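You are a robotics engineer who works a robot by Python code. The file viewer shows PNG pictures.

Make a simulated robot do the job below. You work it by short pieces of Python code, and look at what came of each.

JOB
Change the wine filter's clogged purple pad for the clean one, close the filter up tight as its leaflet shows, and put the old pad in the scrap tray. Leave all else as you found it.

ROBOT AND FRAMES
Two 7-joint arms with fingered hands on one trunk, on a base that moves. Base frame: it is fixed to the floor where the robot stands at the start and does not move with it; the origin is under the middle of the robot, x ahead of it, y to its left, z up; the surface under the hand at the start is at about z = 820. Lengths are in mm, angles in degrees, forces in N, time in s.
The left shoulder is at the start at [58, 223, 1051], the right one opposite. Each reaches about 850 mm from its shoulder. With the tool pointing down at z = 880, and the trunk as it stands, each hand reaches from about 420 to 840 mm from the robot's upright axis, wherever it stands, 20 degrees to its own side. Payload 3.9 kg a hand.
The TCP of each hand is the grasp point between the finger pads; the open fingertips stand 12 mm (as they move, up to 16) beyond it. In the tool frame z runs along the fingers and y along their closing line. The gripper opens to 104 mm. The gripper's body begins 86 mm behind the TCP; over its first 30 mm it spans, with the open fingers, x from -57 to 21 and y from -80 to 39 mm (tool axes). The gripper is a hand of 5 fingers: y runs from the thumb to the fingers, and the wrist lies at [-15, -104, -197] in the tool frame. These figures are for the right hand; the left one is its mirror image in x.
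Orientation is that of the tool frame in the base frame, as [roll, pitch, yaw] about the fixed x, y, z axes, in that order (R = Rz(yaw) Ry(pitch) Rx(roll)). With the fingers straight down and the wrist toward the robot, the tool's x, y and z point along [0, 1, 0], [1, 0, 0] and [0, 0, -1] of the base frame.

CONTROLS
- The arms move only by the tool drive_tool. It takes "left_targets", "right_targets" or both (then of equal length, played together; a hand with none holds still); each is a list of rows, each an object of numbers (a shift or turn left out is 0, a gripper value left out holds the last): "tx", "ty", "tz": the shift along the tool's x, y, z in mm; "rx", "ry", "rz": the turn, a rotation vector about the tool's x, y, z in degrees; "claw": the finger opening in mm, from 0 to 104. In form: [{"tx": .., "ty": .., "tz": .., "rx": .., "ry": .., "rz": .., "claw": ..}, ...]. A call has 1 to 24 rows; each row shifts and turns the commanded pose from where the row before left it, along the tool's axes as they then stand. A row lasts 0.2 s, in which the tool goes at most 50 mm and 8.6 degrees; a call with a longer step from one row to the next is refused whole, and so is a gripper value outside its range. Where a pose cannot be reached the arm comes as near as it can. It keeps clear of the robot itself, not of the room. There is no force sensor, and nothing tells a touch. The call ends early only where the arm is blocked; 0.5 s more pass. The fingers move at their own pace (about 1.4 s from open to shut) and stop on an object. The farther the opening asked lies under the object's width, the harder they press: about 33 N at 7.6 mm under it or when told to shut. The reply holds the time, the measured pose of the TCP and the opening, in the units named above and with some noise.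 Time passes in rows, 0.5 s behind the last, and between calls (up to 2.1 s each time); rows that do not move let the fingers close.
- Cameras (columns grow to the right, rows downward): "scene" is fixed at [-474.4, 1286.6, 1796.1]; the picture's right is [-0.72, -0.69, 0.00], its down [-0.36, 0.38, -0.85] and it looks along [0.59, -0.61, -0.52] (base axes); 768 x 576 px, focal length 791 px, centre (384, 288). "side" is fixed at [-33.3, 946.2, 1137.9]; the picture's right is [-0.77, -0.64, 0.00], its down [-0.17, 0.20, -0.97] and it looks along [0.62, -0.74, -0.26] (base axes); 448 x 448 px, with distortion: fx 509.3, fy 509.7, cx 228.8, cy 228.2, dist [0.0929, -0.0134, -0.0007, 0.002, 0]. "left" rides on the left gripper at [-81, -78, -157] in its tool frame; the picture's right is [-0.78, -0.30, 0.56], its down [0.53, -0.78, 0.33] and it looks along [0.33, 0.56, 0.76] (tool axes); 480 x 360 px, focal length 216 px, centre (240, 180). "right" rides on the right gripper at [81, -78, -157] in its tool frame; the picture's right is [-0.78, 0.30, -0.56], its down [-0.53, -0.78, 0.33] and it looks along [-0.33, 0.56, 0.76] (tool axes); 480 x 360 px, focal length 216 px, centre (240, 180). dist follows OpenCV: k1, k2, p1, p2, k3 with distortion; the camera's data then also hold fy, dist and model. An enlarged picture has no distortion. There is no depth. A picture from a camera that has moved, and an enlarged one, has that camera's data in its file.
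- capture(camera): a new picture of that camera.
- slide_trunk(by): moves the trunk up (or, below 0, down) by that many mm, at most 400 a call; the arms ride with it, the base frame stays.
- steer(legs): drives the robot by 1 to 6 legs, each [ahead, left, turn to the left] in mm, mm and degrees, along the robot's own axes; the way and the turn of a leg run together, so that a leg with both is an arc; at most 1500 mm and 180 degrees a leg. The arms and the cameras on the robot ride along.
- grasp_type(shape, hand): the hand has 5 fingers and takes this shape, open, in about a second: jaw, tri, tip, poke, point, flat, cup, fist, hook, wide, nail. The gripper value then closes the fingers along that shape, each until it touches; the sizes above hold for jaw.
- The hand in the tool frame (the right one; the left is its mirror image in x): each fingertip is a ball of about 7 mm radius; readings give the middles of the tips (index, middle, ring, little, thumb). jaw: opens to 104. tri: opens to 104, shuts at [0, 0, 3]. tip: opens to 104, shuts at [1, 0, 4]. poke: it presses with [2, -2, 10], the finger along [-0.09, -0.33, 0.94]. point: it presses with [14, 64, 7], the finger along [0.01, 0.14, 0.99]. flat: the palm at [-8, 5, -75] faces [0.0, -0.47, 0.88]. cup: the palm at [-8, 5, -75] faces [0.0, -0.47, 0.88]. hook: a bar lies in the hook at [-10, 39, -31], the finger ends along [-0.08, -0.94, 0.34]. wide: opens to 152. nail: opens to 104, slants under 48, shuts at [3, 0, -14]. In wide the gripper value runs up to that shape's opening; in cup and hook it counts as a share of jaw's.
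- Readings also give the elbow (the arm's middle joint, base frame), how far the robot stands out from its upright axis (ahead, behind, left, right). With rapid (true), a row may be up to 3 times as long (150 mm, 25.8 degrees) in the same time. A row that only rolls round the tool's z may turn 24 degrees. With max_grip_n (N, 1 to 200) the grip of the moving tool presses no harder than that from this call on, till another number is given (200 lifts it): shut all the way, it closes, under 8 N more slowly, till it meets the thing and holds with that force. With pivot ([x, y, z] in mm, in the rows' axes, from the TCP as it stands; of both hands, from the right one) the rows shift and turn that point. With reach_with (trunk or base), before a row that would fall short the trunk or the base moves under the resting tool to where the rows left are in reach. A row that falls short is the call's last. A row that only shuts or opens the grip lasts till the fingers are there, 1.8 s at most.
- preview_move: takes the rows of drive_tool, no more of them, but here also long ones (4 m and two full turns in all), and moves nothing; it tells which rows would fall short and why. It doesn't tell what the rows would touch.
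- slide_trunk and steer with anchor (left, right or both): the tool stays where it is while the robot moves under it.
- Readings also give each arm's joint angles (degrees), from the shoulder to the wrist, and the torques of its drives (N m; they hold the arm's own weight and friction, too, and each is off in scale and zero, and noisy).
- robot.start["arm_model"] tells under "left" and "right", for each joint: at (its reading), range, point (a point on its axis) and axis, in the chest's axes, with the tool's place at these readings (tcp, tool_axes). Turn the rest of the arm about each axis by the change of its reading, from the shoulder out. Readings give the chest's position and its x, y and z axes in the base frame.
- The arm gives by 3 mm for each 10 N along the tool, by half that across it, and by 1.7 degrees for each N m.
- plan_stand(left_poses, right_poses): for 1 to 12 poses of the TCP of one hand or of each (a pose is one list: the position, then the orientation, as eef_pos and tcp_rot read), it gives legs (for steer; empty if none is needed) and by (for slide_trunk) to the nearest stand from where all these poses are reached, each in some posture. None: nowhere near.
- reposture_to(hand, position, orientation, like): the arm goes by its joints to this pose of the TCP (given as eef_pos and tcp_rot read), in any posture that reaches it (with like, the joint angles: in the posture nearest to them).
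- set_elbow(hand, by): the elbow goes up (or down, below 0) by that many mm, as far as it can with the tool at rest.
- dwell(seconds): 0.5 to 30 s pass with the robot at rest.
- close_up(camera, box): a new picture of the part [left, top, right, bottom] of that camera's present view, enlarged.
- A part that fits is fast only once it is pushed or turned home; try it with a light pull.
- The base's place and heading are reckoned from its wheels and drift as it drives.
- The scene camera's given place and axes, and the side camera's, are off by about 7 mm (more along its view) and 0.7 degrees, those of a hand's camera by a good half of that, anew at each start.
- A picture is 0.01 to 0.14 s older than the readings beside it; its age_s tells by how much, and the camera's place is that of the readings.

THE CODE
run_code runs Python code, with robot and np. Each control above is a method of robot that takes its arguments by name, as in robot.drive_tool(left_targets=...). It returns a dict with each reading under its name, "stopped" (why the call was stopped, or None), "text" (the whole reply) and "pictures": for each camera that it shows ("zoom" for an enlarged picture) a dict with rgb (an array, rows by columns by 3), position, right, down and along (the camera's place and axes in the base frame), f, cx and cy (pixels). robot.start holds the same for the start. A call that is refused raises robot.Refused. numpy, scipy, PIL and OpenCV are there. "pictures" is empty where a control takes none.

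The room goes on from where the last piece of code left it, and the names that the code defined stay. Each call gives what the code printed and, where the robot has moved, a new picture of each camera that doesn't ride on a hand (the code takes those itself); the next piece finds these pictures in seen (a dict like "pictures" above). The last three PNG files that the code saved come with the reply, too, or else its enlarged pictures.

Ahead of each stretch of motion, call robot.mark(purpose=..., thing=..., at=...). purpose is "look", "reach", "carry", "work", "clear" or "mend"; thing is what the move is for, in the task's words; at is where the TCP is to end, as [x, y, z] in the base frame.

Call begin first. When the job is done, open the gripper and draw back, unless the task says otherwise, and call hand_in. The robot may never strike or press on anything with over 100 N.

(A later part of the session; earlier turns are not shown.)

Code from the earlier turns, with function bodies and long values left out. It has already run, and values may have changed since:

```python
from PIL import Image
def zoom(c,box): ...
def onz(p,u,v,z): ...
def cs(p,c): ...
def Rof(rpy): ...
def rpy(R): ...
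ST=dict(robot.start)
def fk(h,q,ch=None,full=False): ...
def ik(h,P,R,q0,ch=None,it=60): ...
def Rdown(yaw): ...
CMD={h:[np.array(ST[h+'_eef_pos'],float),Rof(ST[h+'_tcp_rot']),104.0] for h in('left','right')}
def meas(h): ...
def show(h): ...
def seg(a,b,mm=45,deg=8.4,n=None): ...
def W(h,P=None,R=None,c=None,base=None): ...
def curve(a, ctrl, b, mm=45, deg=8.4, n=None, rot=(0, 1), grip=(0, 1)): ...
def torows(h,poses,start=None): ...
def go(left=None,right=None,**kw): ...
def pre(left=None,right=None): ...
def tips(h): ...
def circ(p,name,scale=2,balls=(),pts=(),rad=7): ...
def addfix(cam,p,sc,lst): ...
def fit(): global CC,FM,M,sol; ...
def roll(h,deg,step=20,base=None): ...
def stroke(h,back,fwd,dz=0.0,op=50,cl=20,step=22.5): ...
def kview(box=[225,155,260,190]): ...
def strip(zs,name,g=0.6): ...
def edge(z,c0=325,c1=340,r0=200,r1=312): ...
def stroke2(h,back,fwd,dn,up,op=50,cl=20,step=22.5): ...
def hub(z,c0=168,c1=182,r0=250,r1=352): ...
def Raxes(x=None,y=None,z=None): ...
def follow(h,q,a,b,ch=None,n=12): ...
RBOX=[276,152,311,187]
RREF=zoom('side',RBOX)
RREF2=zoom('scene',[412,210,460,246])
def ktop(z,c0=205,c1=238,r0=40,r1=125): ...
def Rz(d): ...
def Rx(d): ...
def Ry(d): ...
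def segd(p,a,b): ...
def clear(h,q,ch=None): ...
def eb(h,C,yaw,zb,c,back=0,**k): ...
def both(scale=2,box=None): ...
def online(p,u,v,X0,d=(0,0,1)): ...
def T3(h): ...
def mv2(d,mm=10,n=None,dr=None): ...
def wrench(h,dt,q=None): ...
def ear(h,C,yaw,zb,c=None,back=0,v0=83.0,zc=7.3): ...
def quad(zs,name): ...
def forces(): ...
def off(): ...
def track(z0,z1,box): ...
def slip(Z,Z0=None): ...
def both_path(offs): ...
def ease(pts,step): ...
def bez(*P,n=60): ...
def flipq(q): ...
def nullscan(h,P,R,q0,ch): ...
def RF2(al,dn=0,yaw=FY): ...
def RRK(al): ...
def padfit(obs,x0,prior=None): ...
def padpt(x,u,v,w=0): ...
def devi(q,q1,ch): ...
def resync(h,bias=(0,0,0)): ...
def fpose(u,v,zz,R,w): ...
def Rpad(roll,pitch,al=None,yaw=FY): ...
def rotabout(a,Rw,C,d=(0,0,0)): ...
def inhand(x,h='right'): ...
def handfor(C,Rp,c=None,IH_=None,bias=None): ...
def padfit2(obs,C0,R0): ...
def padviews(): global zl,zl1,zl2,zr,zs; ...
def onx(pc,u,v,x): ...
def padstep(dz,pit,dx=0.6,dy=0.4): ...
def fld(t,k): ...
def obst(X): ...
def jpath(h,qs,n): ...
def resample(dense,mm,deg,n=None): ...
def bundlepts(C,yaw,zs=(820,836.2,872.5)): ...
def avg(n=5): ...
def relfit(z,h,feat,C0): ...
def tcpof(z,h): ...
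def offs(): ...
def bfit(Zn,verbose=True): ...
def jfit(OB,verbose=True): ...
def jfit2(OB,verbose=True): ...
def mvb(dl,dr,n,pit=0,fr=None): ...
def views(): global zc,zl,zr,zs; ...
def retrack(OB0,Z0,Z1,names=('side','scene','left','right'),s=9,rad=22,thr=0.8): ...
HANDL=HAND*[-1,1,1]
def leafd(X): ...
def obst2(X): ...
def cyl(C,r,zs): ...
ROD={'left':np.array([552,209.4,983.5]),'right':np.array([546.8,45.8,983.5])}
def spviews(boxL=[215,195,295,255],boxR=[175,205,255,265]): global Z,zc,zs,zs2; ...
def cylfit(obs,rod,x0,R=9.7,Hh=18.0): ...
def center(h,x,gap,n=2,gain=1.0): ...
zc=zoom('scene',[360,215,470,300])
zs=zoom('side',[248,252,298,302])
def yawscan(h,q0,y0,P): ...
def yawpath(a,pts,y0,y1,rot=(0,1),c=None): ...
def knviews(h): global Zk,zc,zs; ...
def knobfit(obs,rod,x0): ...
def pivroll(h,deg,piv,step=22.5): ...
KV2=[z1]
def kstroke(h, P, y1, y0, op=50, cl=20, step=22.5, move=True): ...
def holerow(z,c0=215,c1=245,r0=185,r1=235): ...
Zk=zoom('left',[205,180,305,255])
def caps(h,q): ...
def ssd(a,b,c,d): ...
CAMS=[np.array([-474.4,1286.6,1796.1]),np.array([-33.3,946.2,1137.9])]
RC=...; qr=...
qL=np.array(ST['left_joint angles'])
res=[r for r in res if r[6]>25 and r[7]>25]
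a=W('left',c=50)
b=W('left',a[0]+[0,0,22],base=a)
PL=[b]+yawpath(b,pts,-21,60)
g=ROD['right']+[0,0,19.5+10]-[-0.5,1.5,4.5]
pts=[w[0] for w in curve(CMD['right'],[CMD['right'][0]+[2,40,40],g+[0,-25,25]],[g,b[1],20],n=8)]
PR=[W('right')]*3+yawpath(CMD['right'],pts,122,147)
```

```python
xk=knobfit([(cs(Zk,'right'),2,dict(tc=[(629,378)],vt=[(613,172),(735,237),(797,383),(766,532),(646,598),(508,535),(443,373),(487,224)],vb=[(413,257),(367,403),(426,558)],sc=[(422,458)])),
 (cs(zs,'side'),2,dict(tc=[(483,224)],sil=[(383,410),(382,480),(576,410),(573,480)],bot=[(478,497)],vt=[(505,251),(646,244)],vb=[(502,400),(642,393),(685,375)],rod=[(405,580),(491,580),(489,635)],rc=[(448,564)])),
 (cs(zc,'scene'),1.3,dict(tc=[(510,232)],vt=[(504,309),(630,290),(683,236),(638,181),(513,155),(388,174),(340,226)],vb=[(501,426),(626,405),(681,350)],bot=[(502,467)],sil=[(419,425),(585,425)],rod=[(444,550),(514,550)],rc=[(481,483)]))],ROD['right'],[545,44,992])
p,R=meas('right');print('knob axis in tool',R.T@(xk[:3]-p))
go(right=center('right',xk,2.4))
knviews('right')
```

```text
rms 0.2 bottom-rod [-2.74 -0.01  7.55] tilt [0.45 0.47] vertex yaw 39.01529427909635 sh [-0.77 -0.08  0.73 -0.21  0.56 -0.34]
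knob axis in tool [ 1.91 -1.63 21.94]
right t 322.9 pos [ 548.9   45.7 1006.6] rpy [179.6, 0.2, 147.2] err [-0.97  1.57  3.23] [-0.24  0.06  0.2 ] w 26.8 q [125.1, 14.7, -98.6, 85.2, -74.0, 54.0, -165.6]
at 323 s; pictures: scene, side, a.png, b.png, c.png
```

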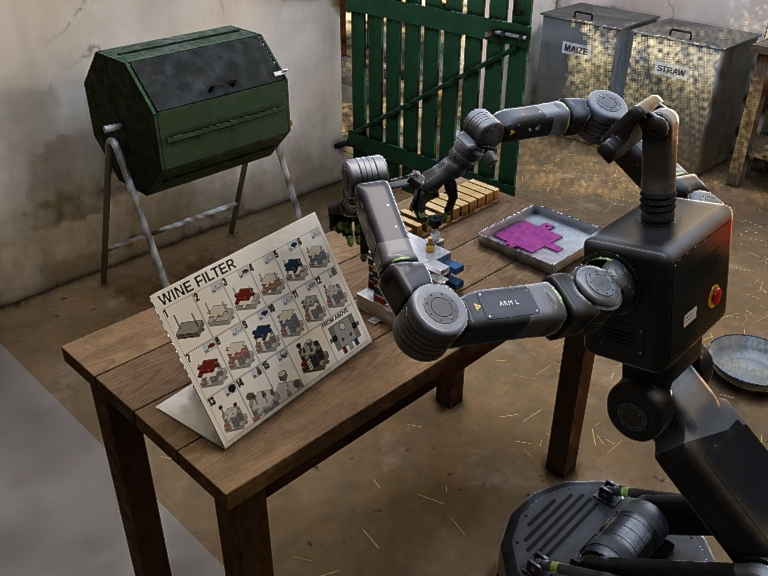

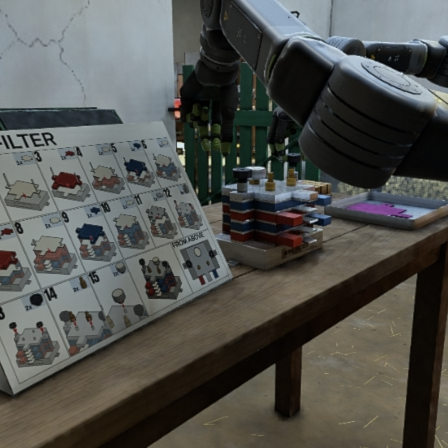

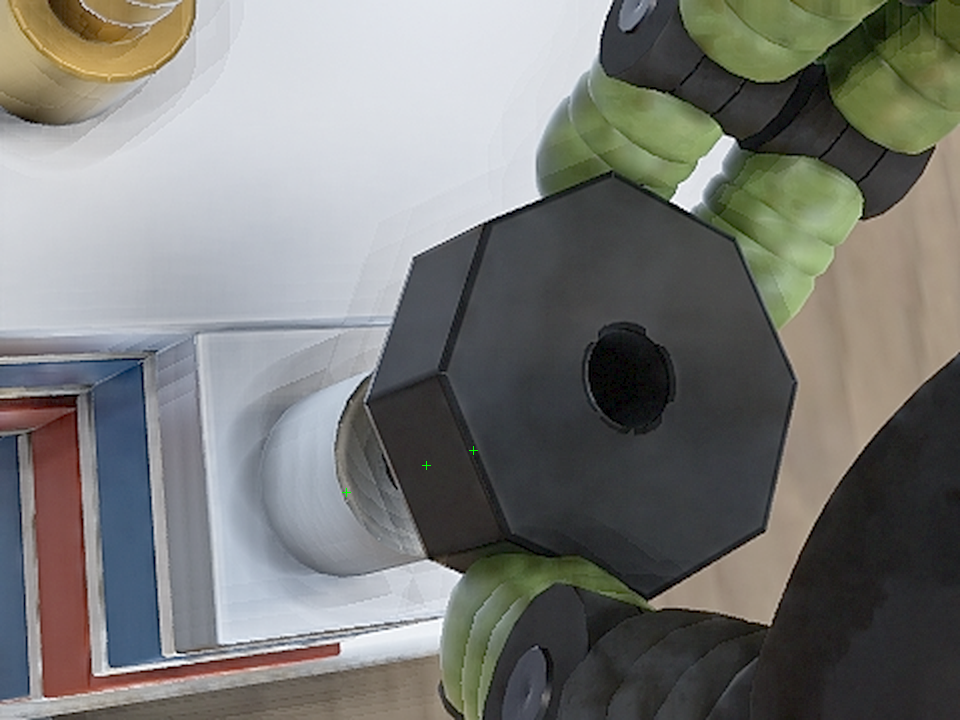

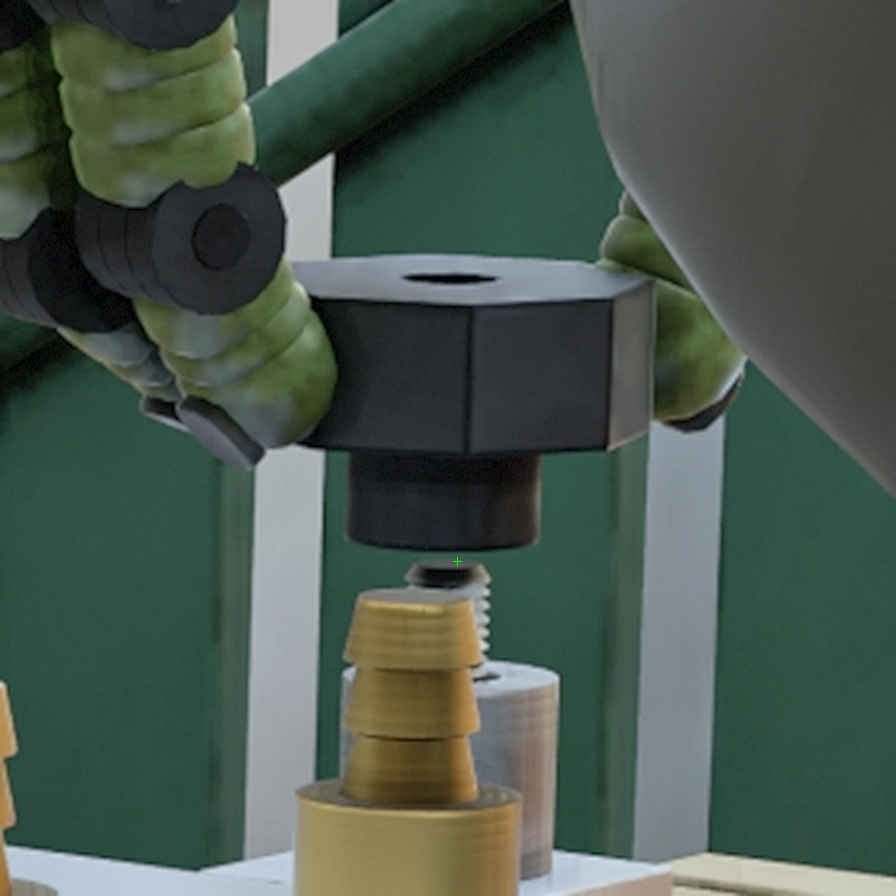

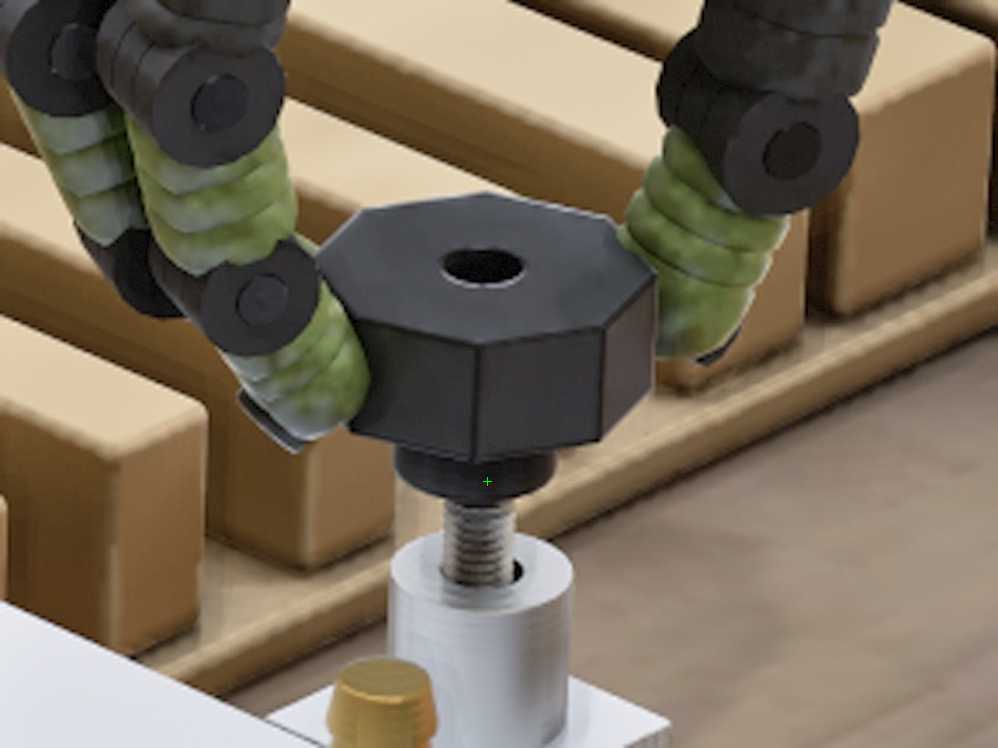

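```python
m0=meas('right')[0]
a=CMD['right']
pth=[[a[0]+[-0.4,-0.3,-d],R_,20.0] for d,R_ in((1.5,a[1]),(4,a[1]),(7,Rdown(147)),(10.2,Rdown(147)))]
go(right=pth)
print(meas('right')[0]-m0)
z0=zoom('side',RBOX);strip([z0,RREF],'b.png')
p,R=meas('right');print(R.T@(np.array([546.8,45.8,p[2]-3])-p))
print(robot.preview_move(right_targets=[{'rz':22.5}]*8)['text'])
```

```text
right t 324.2 pos [549.6  45.  997.9] rpy [-179.9, 0.1, 147.2] err [0.13 1.17 4.73] [-0.14 -0.03  0.2 ] w 27.0 q [124.3, 14.6, -99.0, 85.3, -74.5, 53.7, -165.5]
[ 0.7 -0.7 -8.7]
[ 2.79 -0.84  3.  ]
right hand would fall short: row 6, 7, 8 (row 6: the arm would meet the robot's body; short by 1.0 mm and 12.0 degrees; no clear posture reaches the last pose from here; it does with the base 71.0 mm ahead and 71.0 to the left; it does with the tool turned by [25.0, -16.0, 0.0] degrees about the base axes; with reach_with the robot looks for a place from which the rows are in reach)
right fingertips at the last pose, as now bent (base frame): [[544.0, 23.0, 993.0], [530.0, 34.0, 994.0], [530.0, 63.0, 1062.0], [520.0, 70.0, 1067.0], [561.0, 64.0, 994.0]]
at 324 s; pictures: scene, side, b.png
```

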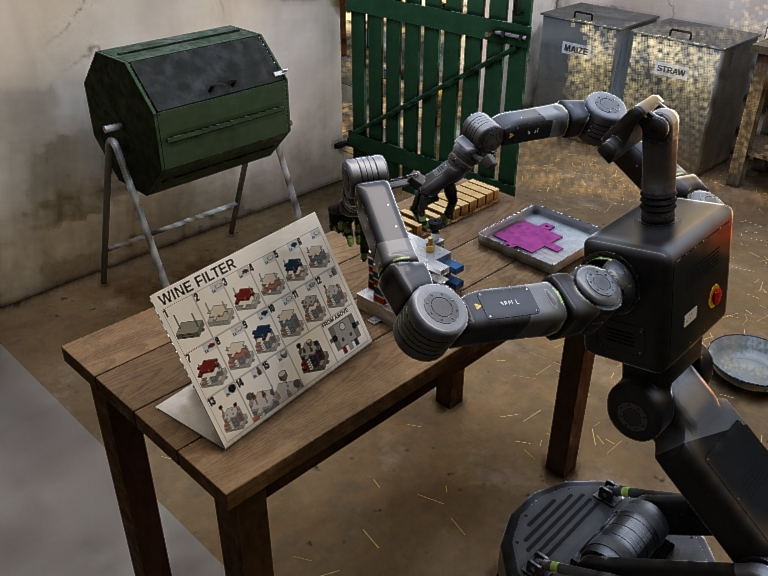

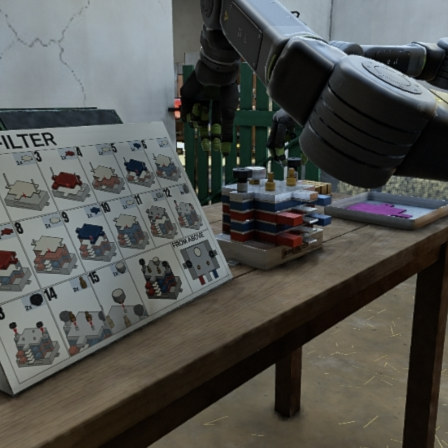

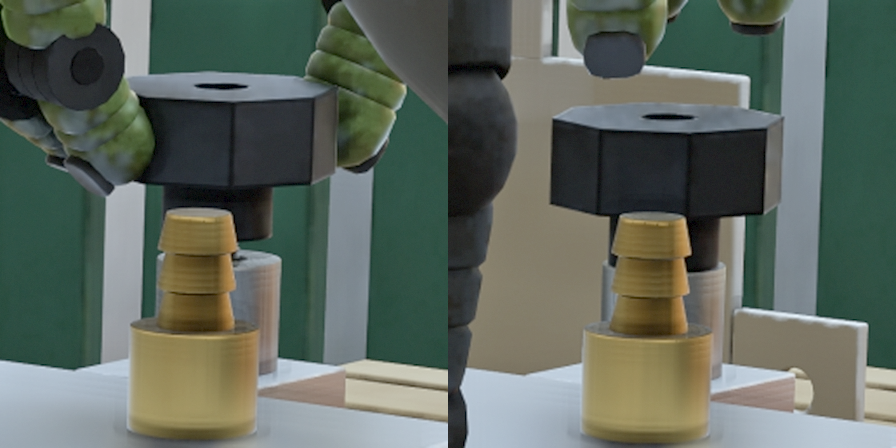

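```python
robot.mark(purpose='work',thing='right knob',at=[546.8,45.8,994.0])
pivroll('right',-117.5,[2.3,-1.0],23.5)
z1=zoom('side',RBOX);strip([z0,z1,RREF],'b.png')
print(track(z0,z1,(195,74,250,98)))
q,e=follow('left',np.array(ST['left_joint angles']),CMD['left'],[np.array([546.8,45.8,996]),Rdown(60),50]);print(q,e)
print(yawscan('left',q,60,np.array([546.8,45.8,996])))
```

```text
right t 325.7 pos [544.6  45.  998.4] rpy [179.7, 0.0, 30.0] err [-0.89  2.76  5.23] [-0.26 -0.15  0.5 ] w 25.1 q [126.3, -15.9, -101.1, 57.8, -88.0, 112.5, -54.6]
(177.9, 296.1, 0.73)
[125.42  39.59 -97.49 105.93  88.81 -63.99  40.12] 0.0013507124349694275
[(220, array([ 137.,  -10., -146.,   52.,  148., -114.,  162.]), 351), (-75, array([ 125.,    5., -124.,   44.,  158., -114., -129.]), 248)]
at 326 s; pictures: scene, side, b.png
```

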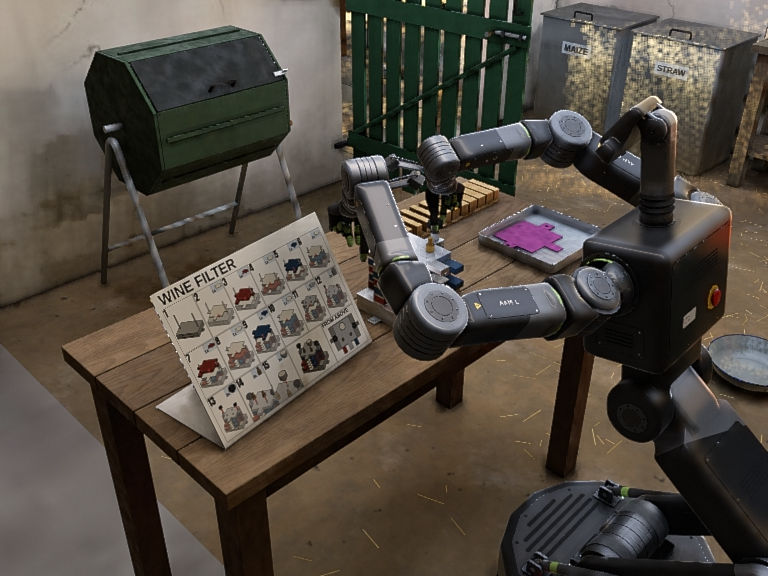

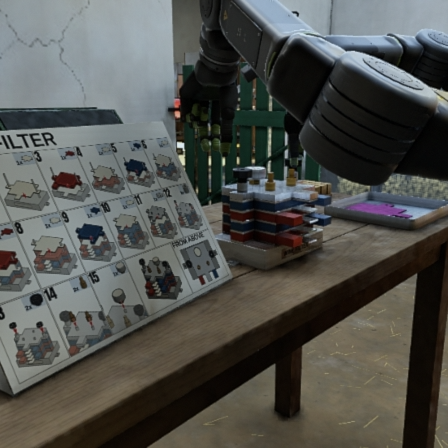

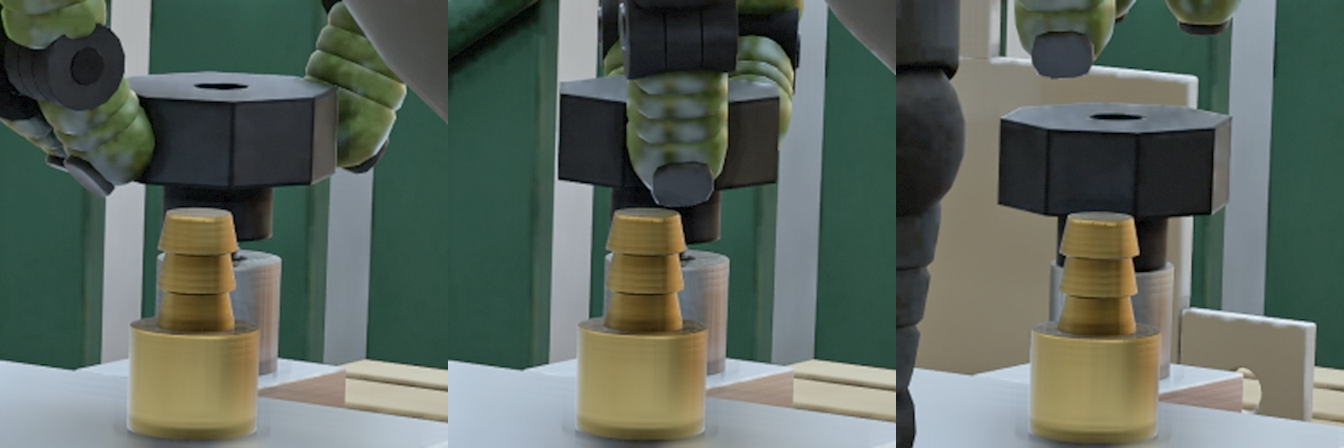

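```python
a=W('right',c=50);b=W('right',a[0]+[0,0,24],base=a)
pts=[w[0] for w in curve(b,[b[0]+[0,-10,45]],[np.array([470,-270,1040.]),b[1],50],n=9)]
PR=[b]+yawpath(b,pts,rpy(a[1])[2],90)
gL=np.array([546.8,45.8,1001.6-3.8])-[-2.3,0.5,2.0]
pts=[w[0] for w in curve(CMD['left'],[[540,150,1075],gL+[0,0,75]],[gL+[0,0,26],b[1],50],n=13)]
PL=[W('left')]*3+yawpath(CMD['left'],pts,60,169)
PR+=[PR[-1]]*(len(PL)-len(PR))
ql=np.array(ST['left_joint angles']);qr=np.array(ST['right_joint angles'])
for wl,wr in zip(PL,PR):
    ql,e=ik('left',wl[0],wl[1],ql);qr,e2=ik('right',wr[0],wr[1],qr)
    d=min(ssd(a_,b_,c,d_)-r-r2 for a_,b_,r in caps('left',ql)[1:] for c,d_,r2 in caps('right',qr)[1:])
    print(wl[0].round(0),ql.round(0),wr[0].round(0),qr.round(0),round(d),obst2(wl[0]+HANDL@wl[1].T),round(e+e2,1))
pre(left=PL,right=PR)
```

```text
[ 518.  320. 1050.] [131.  72. -93.  96. 105. -79.  -3.] [ 545.   42. 1017.] [ 128.  -16. -100.   55.  -88.  114.  -57.] 101 [120.  78. 111.  45.] 0.0
[ 518.  320. 1050.] [131.  72. -93.  96. 105. -79.  -3.] [ 540.   14. 1037.] [131.  -8. -99.  66. -88. 112. -60.] 132 [120.  78. 111.  45.] 0.0
[ 518.  320. 1050.] [131.  72. -93.  96. 105. -79.  -3.] [ 531.  -21. 1044.] [132.   0. -97.  79. -89. 109. -62.] 172 [120.  78. 111.  45.] 0.0
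[ 521.  298. 1053.] [132.  70. -94. 101.  99. -78.  11.] [ 523.  -57. 1046.] [133.   9. -96.  90. -90. 107. -66.] 168 [110.  70.  96.  47.] 0.1
[ 524.  275. 1056.] [134.  68. -95. 105.  94. -79.  25.] [ 514.  -92. 1047.] [134.  18. -96.  99. -92. 104. -71.] 156 [103.  65.  84.  53.] 0.1
[ 526.  253. 1059.] [135.  64. -96. 107.  89. -81.  39.] [ 505. -128. 1047.] [134.  26. -95. 107. -93. 101. -77.] 152 [98. 64. 73. 59.] 0.1
[ 529.  230. 1061.] [136.  59. -97. 108.  86. -85.  52.] [ 497. -163. 1046.] [134.  35. -94. 113. -94.  98. -85.] 156 [94. 66. 62. 68.] 0.1
[ 532.  208. 1063.] [137.  53. -98. 108.  84. -89.  65.] [ 488. -199. 1044.] [134.  44. -93. 118. -95.  95. -95.] 169 [95. 68. 55. 80.] 0.1
[ 535.  185. 1064.] [137.  47. -99. 107.  84. -93.  76.] [ 479. -235. 1042.] [ 134.   53.  -92.  121.  -95.   91. -106.] 191 [96. 69. 56. 95.] 0.1
[ 537.  162. 1065.] [ 137.   41. -100.  105.   84.  -98.   87.] [ 470. -270. 1040.] [ 133.   62.  -91.  123.  -93.   88. -118.] 220 [ 97.  70.  57. 113.] 0.1
[ 540.  140. 1065.] [ 137.   35. -101.  101.   86. -102.   97.] [ 470. -270. 1040.] [ 133.   62.  -91.  123.  -93.   88. -118.] 206 [ 97.  70.  57. 132.] 0.1
[ 542.  117. 1063.] [ 137.   28. -101.   97.   88. -106.  105.] [ 470. -270. 1040.] [ 133.   62.  -91.  123.  -93.   88. -118.] 182 [ 95.  68.  55. 153.] 0.0
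[ 544.   95. 1060.] [ 136.   22. -102.   92.   90. -109.  114.] [ 470. -270. 1040.] [ 133.   62.  -91.  123.  -93.   88. -118.] 154 [ 92.  65.  52. 175.] 0.0
[ 547.   73. 1054.] [ 135.   16. -103.   86.   93. -113.  122.] [ 470. -270. 1040.] [ 133.   62.  -91.  123.  -93.   88. -118.] 130 [ 86.  59.  46. 197.] 0.0
[ 548.   54. 1042.] [ 134.   11. -106.   80.   97. -114.  129.] [ 470. -270. 1040.] [ 133.   62.  -91.  123.  -93.   88. -118.] 112 [ 74.  47.  34. 215.] 0.0
[ 549.   45. 1022.] [ 133.    7. -109.   77.  102. -114.  137.] [ 470. -270. 1040.] [ 133.   62.  -91.  123.  -93.   88. -118.] 106 [ 54.  27.  14. 218.] 0.0
every row is in reach
left fingertips at the last pose, as now bent (base frame): [[561.0, 75.0, 1020.0], [545.0, 78.0, 1020.0], [521.0, 43.0, 1080.0], [510.0, 44.0, 1086.0], [541.0, 13.0, 1021.0]]
right fingertips at the last pose, as now bent (base frame): [[494.0, -260.0, 1041.0], [491.0, -277.0, 1041.0], [468.0, -293.0, 1110.0], [467.0, -305.0, 1115.0], [450.0, -269.0, 1042.0]]
at 326 s; pictures: scene, side
```

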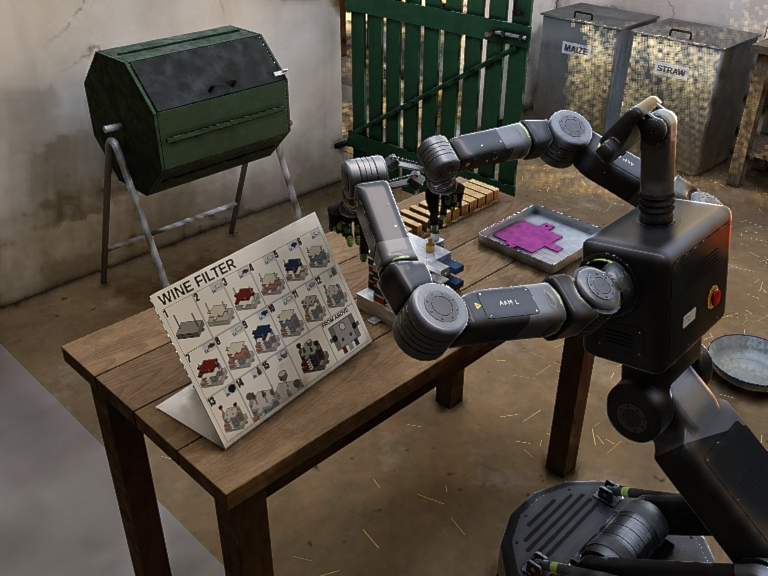

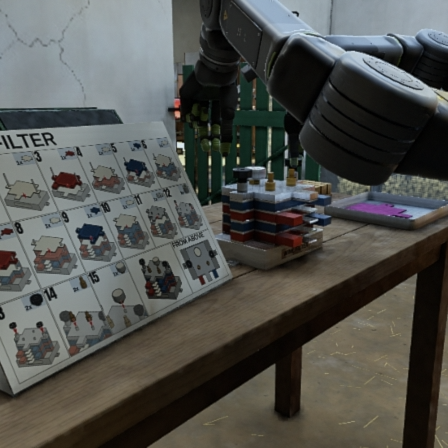

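```python
tl=[PL[0],PL[8],PL[12],PL[-1],[gL,Rdown(169),50]]
tl+=roll('left',-225,22.5,tl[-1])
tr=[PR[-1]]*len(tl)
pre(left=tl,right=tr)
tl=[PL[0],PL[8],PL[12],PL[-1],[gL,Rdown(169),50]]
tl+=roll('left',45,22.5,tl[-1])
pre(left=tl,right=[PR[-1]]*len(tl))
```

```text
every row is in reach
left fingertips at the last pose, as now bent (base frame): [[517.0, 33.0, 994.0], [526.0, 19.0, 994.0], [567.0, 28.0, 1054.0], [574.0, 20.0, 1060.0], [575.0, 64.0, 995.0]]
right fingertips at the last pose, as now bent (base frame): [[494.0, -260.0, 1041.0], [491.0, -277.0, 1041.0], [468.0, -293.0, 1110.0], [467.0, -305.0, 1115.0], [450.0, -269.0, 1042.0]]
every row is in reach
left fingertips at the last pose, as now bent (base frame): [[536.0, 76.0, 994.0], [522.0, 66.0, 994.0], [531.0, 25.0, 1054.0], [522.0, 18.0, 1060.0], [566.0, 18.0, 995.0]]
right fingertips at the last pose, as now bent (base frame): [[494.0, -260.0, 1041.0], [491.0, -277.0, 1041.0], [468.0, -293.0, 1110.0], [467.0, -305.0, 1115.0], [450.0, -269.0, 1042.0]]
at 326 s; pictures: scene, side
```

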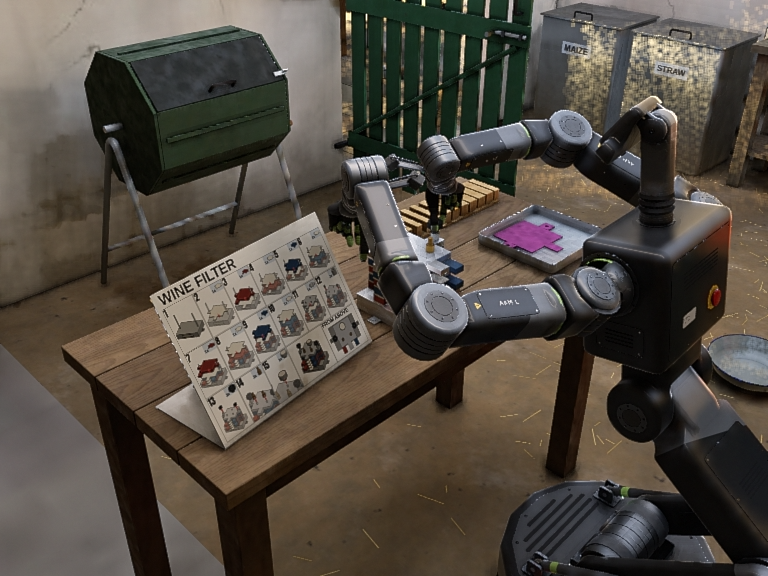

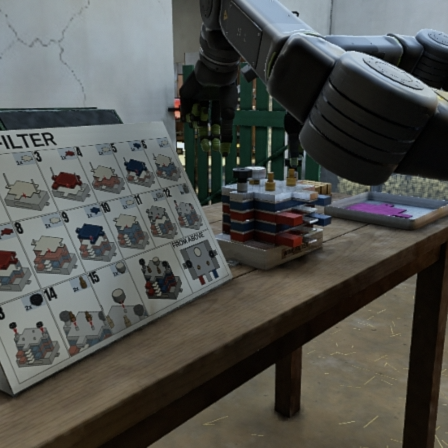

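```python
robot.mark(purpose='clear',thing='right knob',at=[470.0,-270.0,1040.0])
go(right=[W('right',c=50)])
robot.mark(purpose='reach',thing='right knob',at=[546.8,45.8,997.8])
go(left=PL,right=PR)
Zk=zoom('left',[205,180,325,270])
im=np.asarray(circ(cs(Zk,'left'),None,2,[tips('left')[i] for i in(0,1,4)],[ROD['right']+[0,0,18]])).astype(float);Image.fromarray((255*(im/255)**0.6).astype(np.uint8)).save('a.png')
z2=zoom('side',RBOX);strip([z1,z2,RREF],'b.png')
zc=zoom('scene',[412,200,472,245]);im=np.asarray(circ(cs(zc,'scene'),None,1.3,[tips('left')[i] for i in(0,1,4)],[ROD['right']+[0,0,18]])).astype(float);Image.fromarray((255*(im/255)**0.6).astype(np.uint8)).save('c.png')
```

```text
right t 327.4 pos [544.6  44.4 998.5] rpy [179.8, 0.2, 30.0] err [-0.89  2.16  5.33] [-0.27  0.07  0.5 ] w 50.3 q [126.3, -15.9, -101.1, 57.7, -87.9, 112.6, -54.9]
left t 331.8 pos [ 549.1   45.2 1020.8] rpy [179.9, 0.2, 169.1] err [ 0.  -0.1 -1. ] [ 0.06 -0.22  0.1 ] w 49.5 q [140.6, 5.0, -119.0, 78.0, 109.9, -107.0, 135.2]
right t 331.8 pos [ 472.  -270.2 1047.6] rpy [179.8, 0.3, 90.4] err [ 2.  -0.2  7.6] [-0.3 -0.2  0.4] w 50.0 q [140.1, 60.4, -96.5, 122.3, -90.7, 86.1, -118.5]
at 332 s; pictures: scene, side, a.png, b.png, c.png
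```

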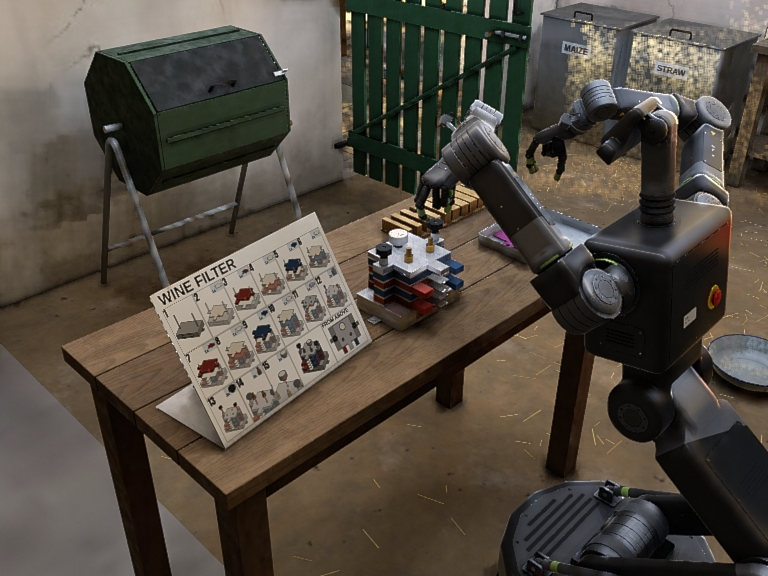

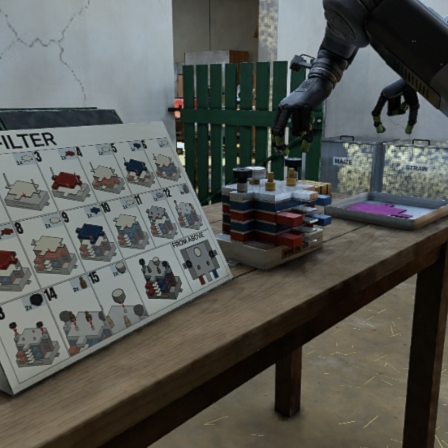

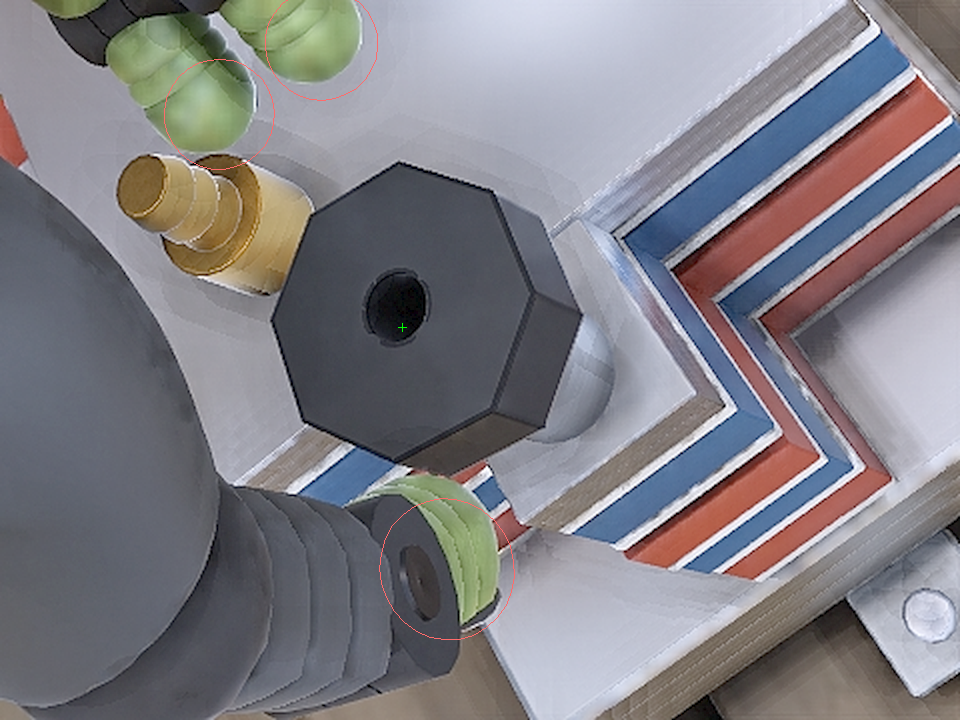

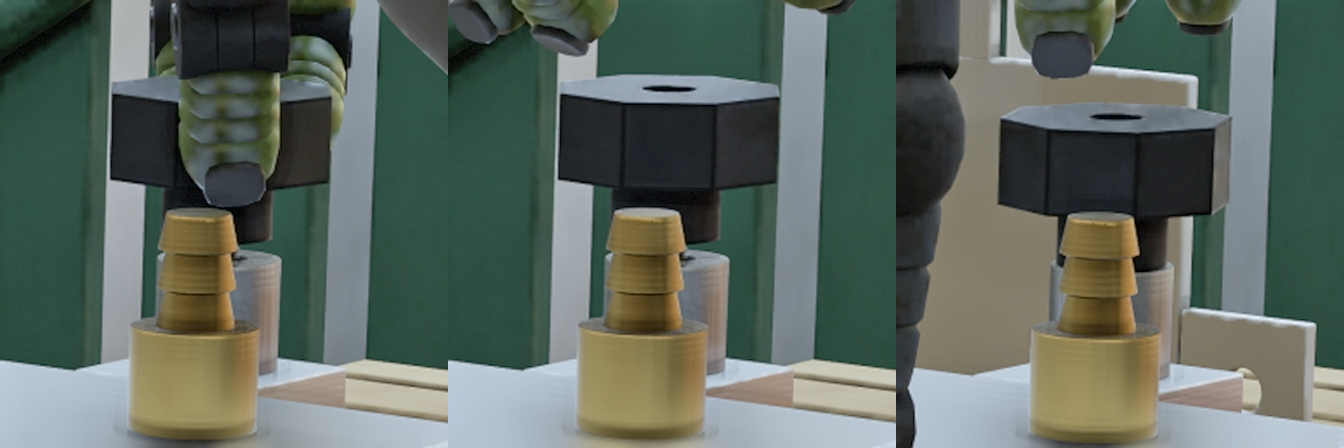

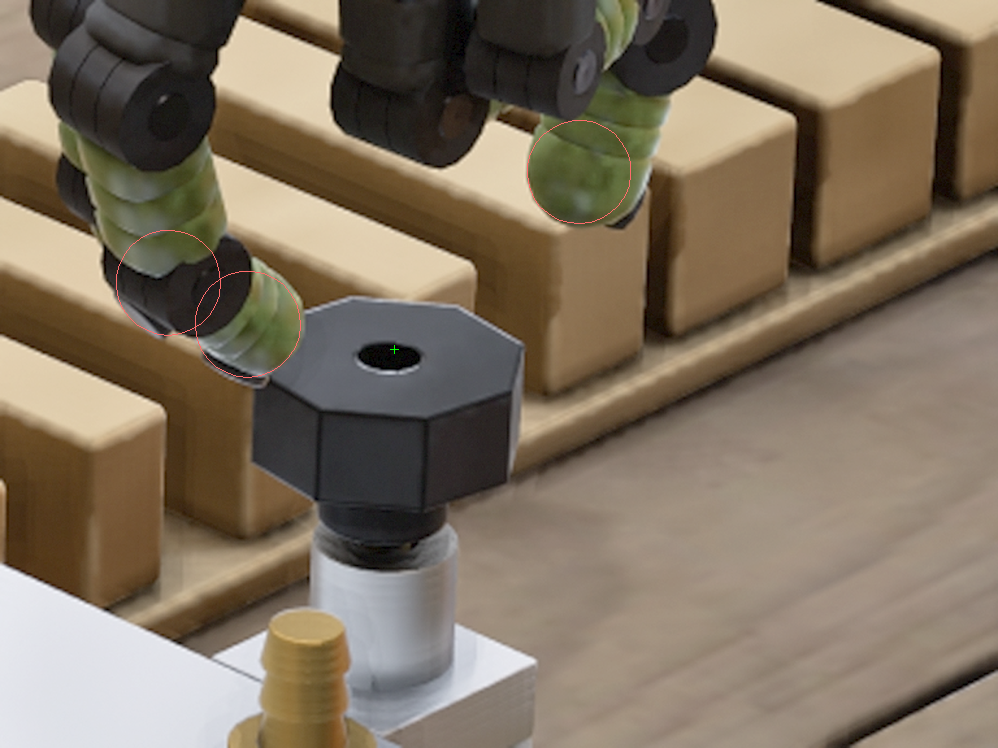

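```python
p=cs(Zk,'left');C=onz(p,397/2,307/2,1001.3);X=np.array([onz(p,u/2,v/2,1001)-C for u,v in((400,162),(495,191),(533,290),(494,411),(397,463),(302,422),(272,320),(312,214))])
an=(np.degrees(np.angle(np.exp(8j*np.arctan2(X[:,1],X[:,0])).mean()))/8)%45;print(C,an)
y1=(an+22.5)%45+135;y1=y1+45 if y1<165 else y1;print('yaw',y1)
g=[np.array([548.2,45.7,996.3]),Rdown(y1),48]
pth=seg(CMD['left'],g,n=3)+[W('left',c=20,base=g)];pth+=roll('left',-225,22.5,pth[-1])
go(left=pth[:3])
robot.mark(purpose='work',thing='right knob',at=[546.8,45.8,993.0])
go(left=pth[3:])
KV3=[z2,zoom('side',RBOX)]
r=go(left=kstroke('left',None,y1,y1-225,move=False));KV3.append(zoom('side',RBOX))
strip(KV3+[RREF],'b.png')
Zk=zoom('left',[205,180,305,255]);strip([Zk],'a.png')
zc=zoom('scene',[412,210,460,246]);strip([zc,RREF2],'c.png')
```

```text
[ 547.47   48.58 1001.3 ] 10.751018384270996
yaw 168.251018384271
left t 333.2 pos [545.9  44.7 996.6] rpy [179.8, 0.0, 168.7] err [-2.3 -1.   0.3] [ 0.2  -0.04  0.45] w 48.0 q [138.8, 5.5, -119.4, 80.9, 108.8, -105.0, 137.6]
left t 336.6 pos [548.5  44.3 998. ] rpy [-180.0, -0.9, -56.5] err [ 0.3 -1.4  1.7] [-0.75 -0.5   0.25] w 24.6 q [111.4, 16.8, -83.6, 54.0, 131.9, -111.8, -96.3]
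left t 343.6 pos [547.3  45.8 998.1] rpy [179.9, -0.9, -56.4] err [-0.9  0.1  1.8] [-0.81 -0.41  0.35] w 23.9 q [111.8, 16.9, -83.8, 54.0, 132.2, -111.9, -96.2]
at 344 s; pictures: scene, side, b.png, a.png, c.png
```

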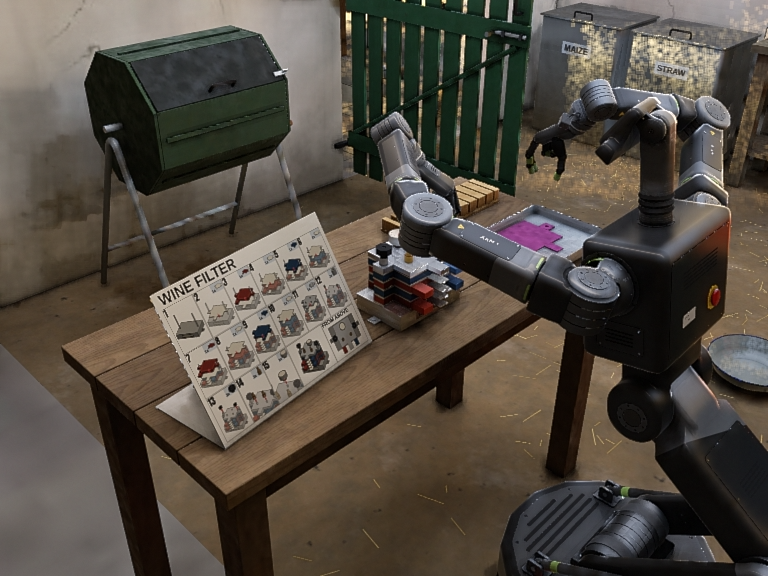

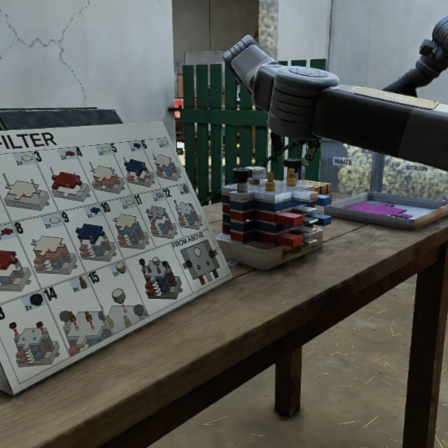

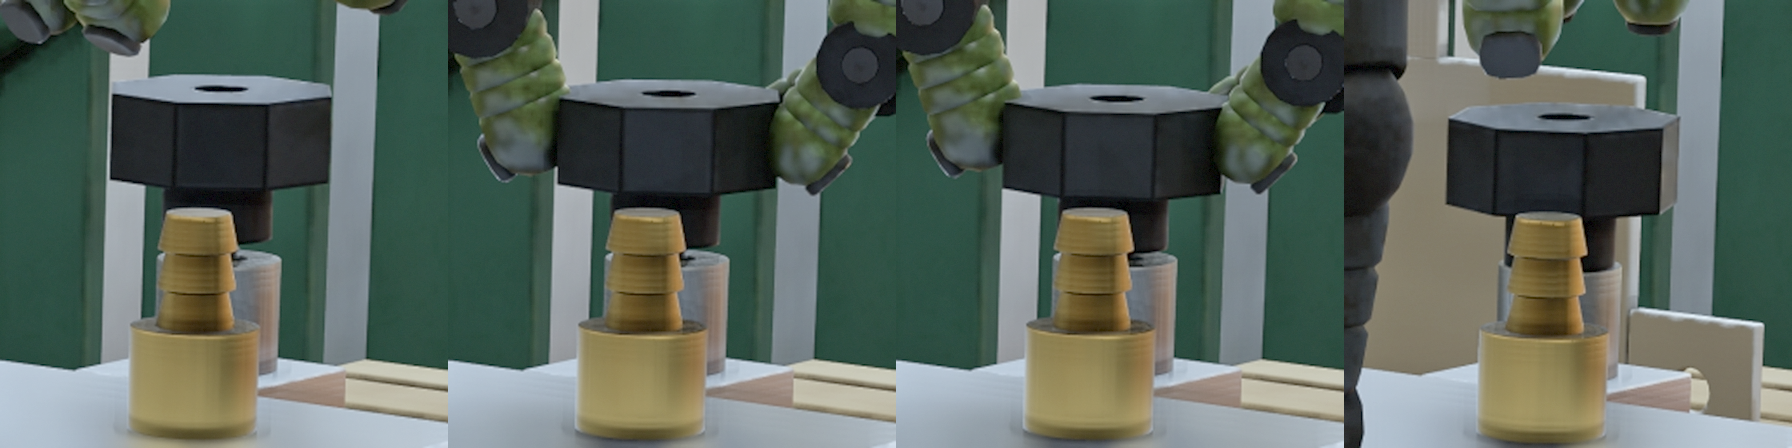

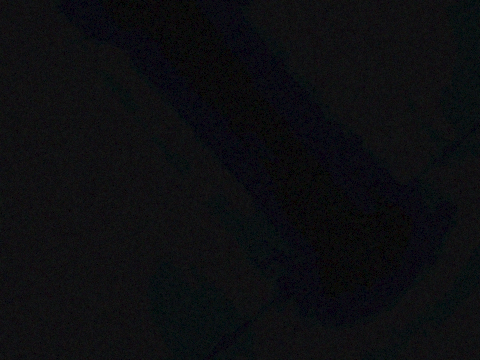

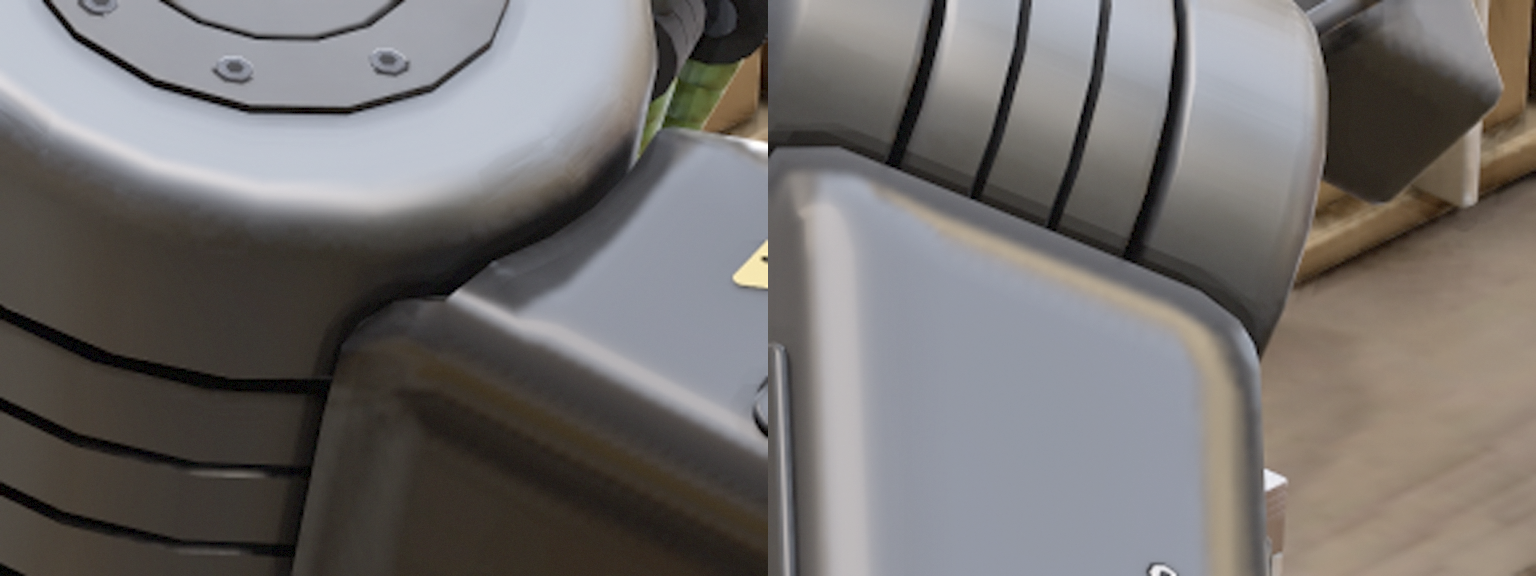

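```python
q=np.array(ST['left_joint angles'])
for y in range(-57,220,15):
    for k in range(3): q,e=ik('left',np.array([548.2,45.7,996]),Rdown(max(-57,y-10+5*k)),q)
    P_,R_,pts,ax=fk('left',q,None,True);cam=P_+R_@[-81,-78,-157]
    d=min(ssd(a_,b_,c,d_)-r-r2 for a_,b_,r in caps('left',q)[1:] for c,d_,r2 in caps('right',ST['right_joint angles'])[1:])
    print(y,q.round(0),round(segd(cam,pts[3],pts[5])),round(d),round(e,1))
print([track(KV3[0],z,(195,78,250,98)) for z in KV3+[RREF]])
```

```text
-57 [ 112.   16.  -84.   53.  132. -113.  -97.] 20 213 0.0
-42 [ 112.   22.  -84.   61.  133. -103.  -83.] 21 212 0.0
-27 [112.  28. -85.  69. 132. -92. -70.] 48 213 0.0
-12 [114.  33. -87.  77. 130. -82. -55.] 74 217 0.0
3 [116.  37. -89.  85. 125. -72. -39.] 94 222 0.0
18 [120.  40. -93.  92. 119. -64. -21.] 106 229 0.0
33 [125.  41. -98.  98. 110. -58.  -1.] 107 216 0.0
48 [ 130.   41. -104.  104.  101.  -56.   22.] 107 188 0.0
63 [ 134.   39. -108.  107.   92.  -58.   44.] 107 162 0.0
78 [ 138.   35. -111.  109.   87.  -64.   64.] 107 141 0.0
93 [ 140.   30. -113.  108.   86.  -71.   81.] 107 130 0.0
108 [ 141.   25. -114.  106.   88.  -78.   95.] 107 130 0.0
123 [ 142.   19. -116.  101.   92.  -85.  107.] 107 124 0.0
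138 [ 141.   14. -117.   96.   97.  -92.  118.] 107 108 0.0
153 [ 140.   10. -118.   89.  103.  -98.  128.] 107 101 0.0
168 [ 139.    6. -120.   81.  109. -104.  137.] 107 105 0.0
183 [ 137.    3. -121.   73.  115. -110.  146.] 107 120 0.0
198 [ 135.   -0. -124.   65.  123. -114.  155.] 107 140 0.0
213 [ 137.   -6. -137.   57.  138. -114.  161.] 107 156 0.0
[(0.1, -0.0, 1.0), (0.2, 5.0, 0.96), (0.2, 9.8, 0.96), (-0.8, 28.2, 0.97)]
at 344 s; pictures: none, as the robot has not moved
```

```python
y1=212.0
p=kstroke('left',[548.4,45.7,993.6],y1,y1-225)
go(left=p[:-11]);r=go(left=p[-11:]);KV3.append(zoom('side',RBOX))
r=go(left=kstroke('left',None,y1,y1-225,move=False));KV3.append(zoom('side',RBOX))
strip(KV3[-3:]+[RREF],'b.png')
Zk=zoom('left',[205,180,305,255]);strip([Zk],'a.png')
print([track(KV3[0],z,(195,78,250,98)) for z in KV3+[RREF]],ST['left_joint torques'])
```

```text
left t 348.0 pos [547.5  44.8 997.1] rpy [-179.9, 0.2, -147.2] err [-0.9 -0.9  3.5] [ 0.02 -0.22  0.8 ] w 50.1 q [135.7, -4.1, -132.4, 57.6, 134.6, -115.4, 163.3]
left t 351.5 pos [549.5  45.4 996.1] rpy [179.8, -0.5, -12.5] err [ 1.1 -0.3  2.5] [-0.31 -0.44  0.5 ] w 25.4 q [109.8, 32.2, -79.1, 76.8, 125.0, -85.2, -53.3]
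left t 358.5 pos [549.1  45.6 995.8] rpy [179.6, -0.9, -12.4] err [ 0.7 -0.1  2.2] [-0.59 -0.79  0.6 ] w 25.9 q [108.0, 32.3, -76.3, 77.5, 123.0, -85.9, -52.3]
[(0.1, -0.0, 1.0), (0.2, 5.0, 0.96), (0.2, 9.8, 0.96), (191.2, 325.8, 0.74), (191.2, 325.9, 0.74), (-0.8, 28.2, 0.97)] [17.23, -1.38, 8.41, 2.02, 2.0, -0.29, 0.39]
at 358 s; pictures: scene, side, b.png, a.png
```

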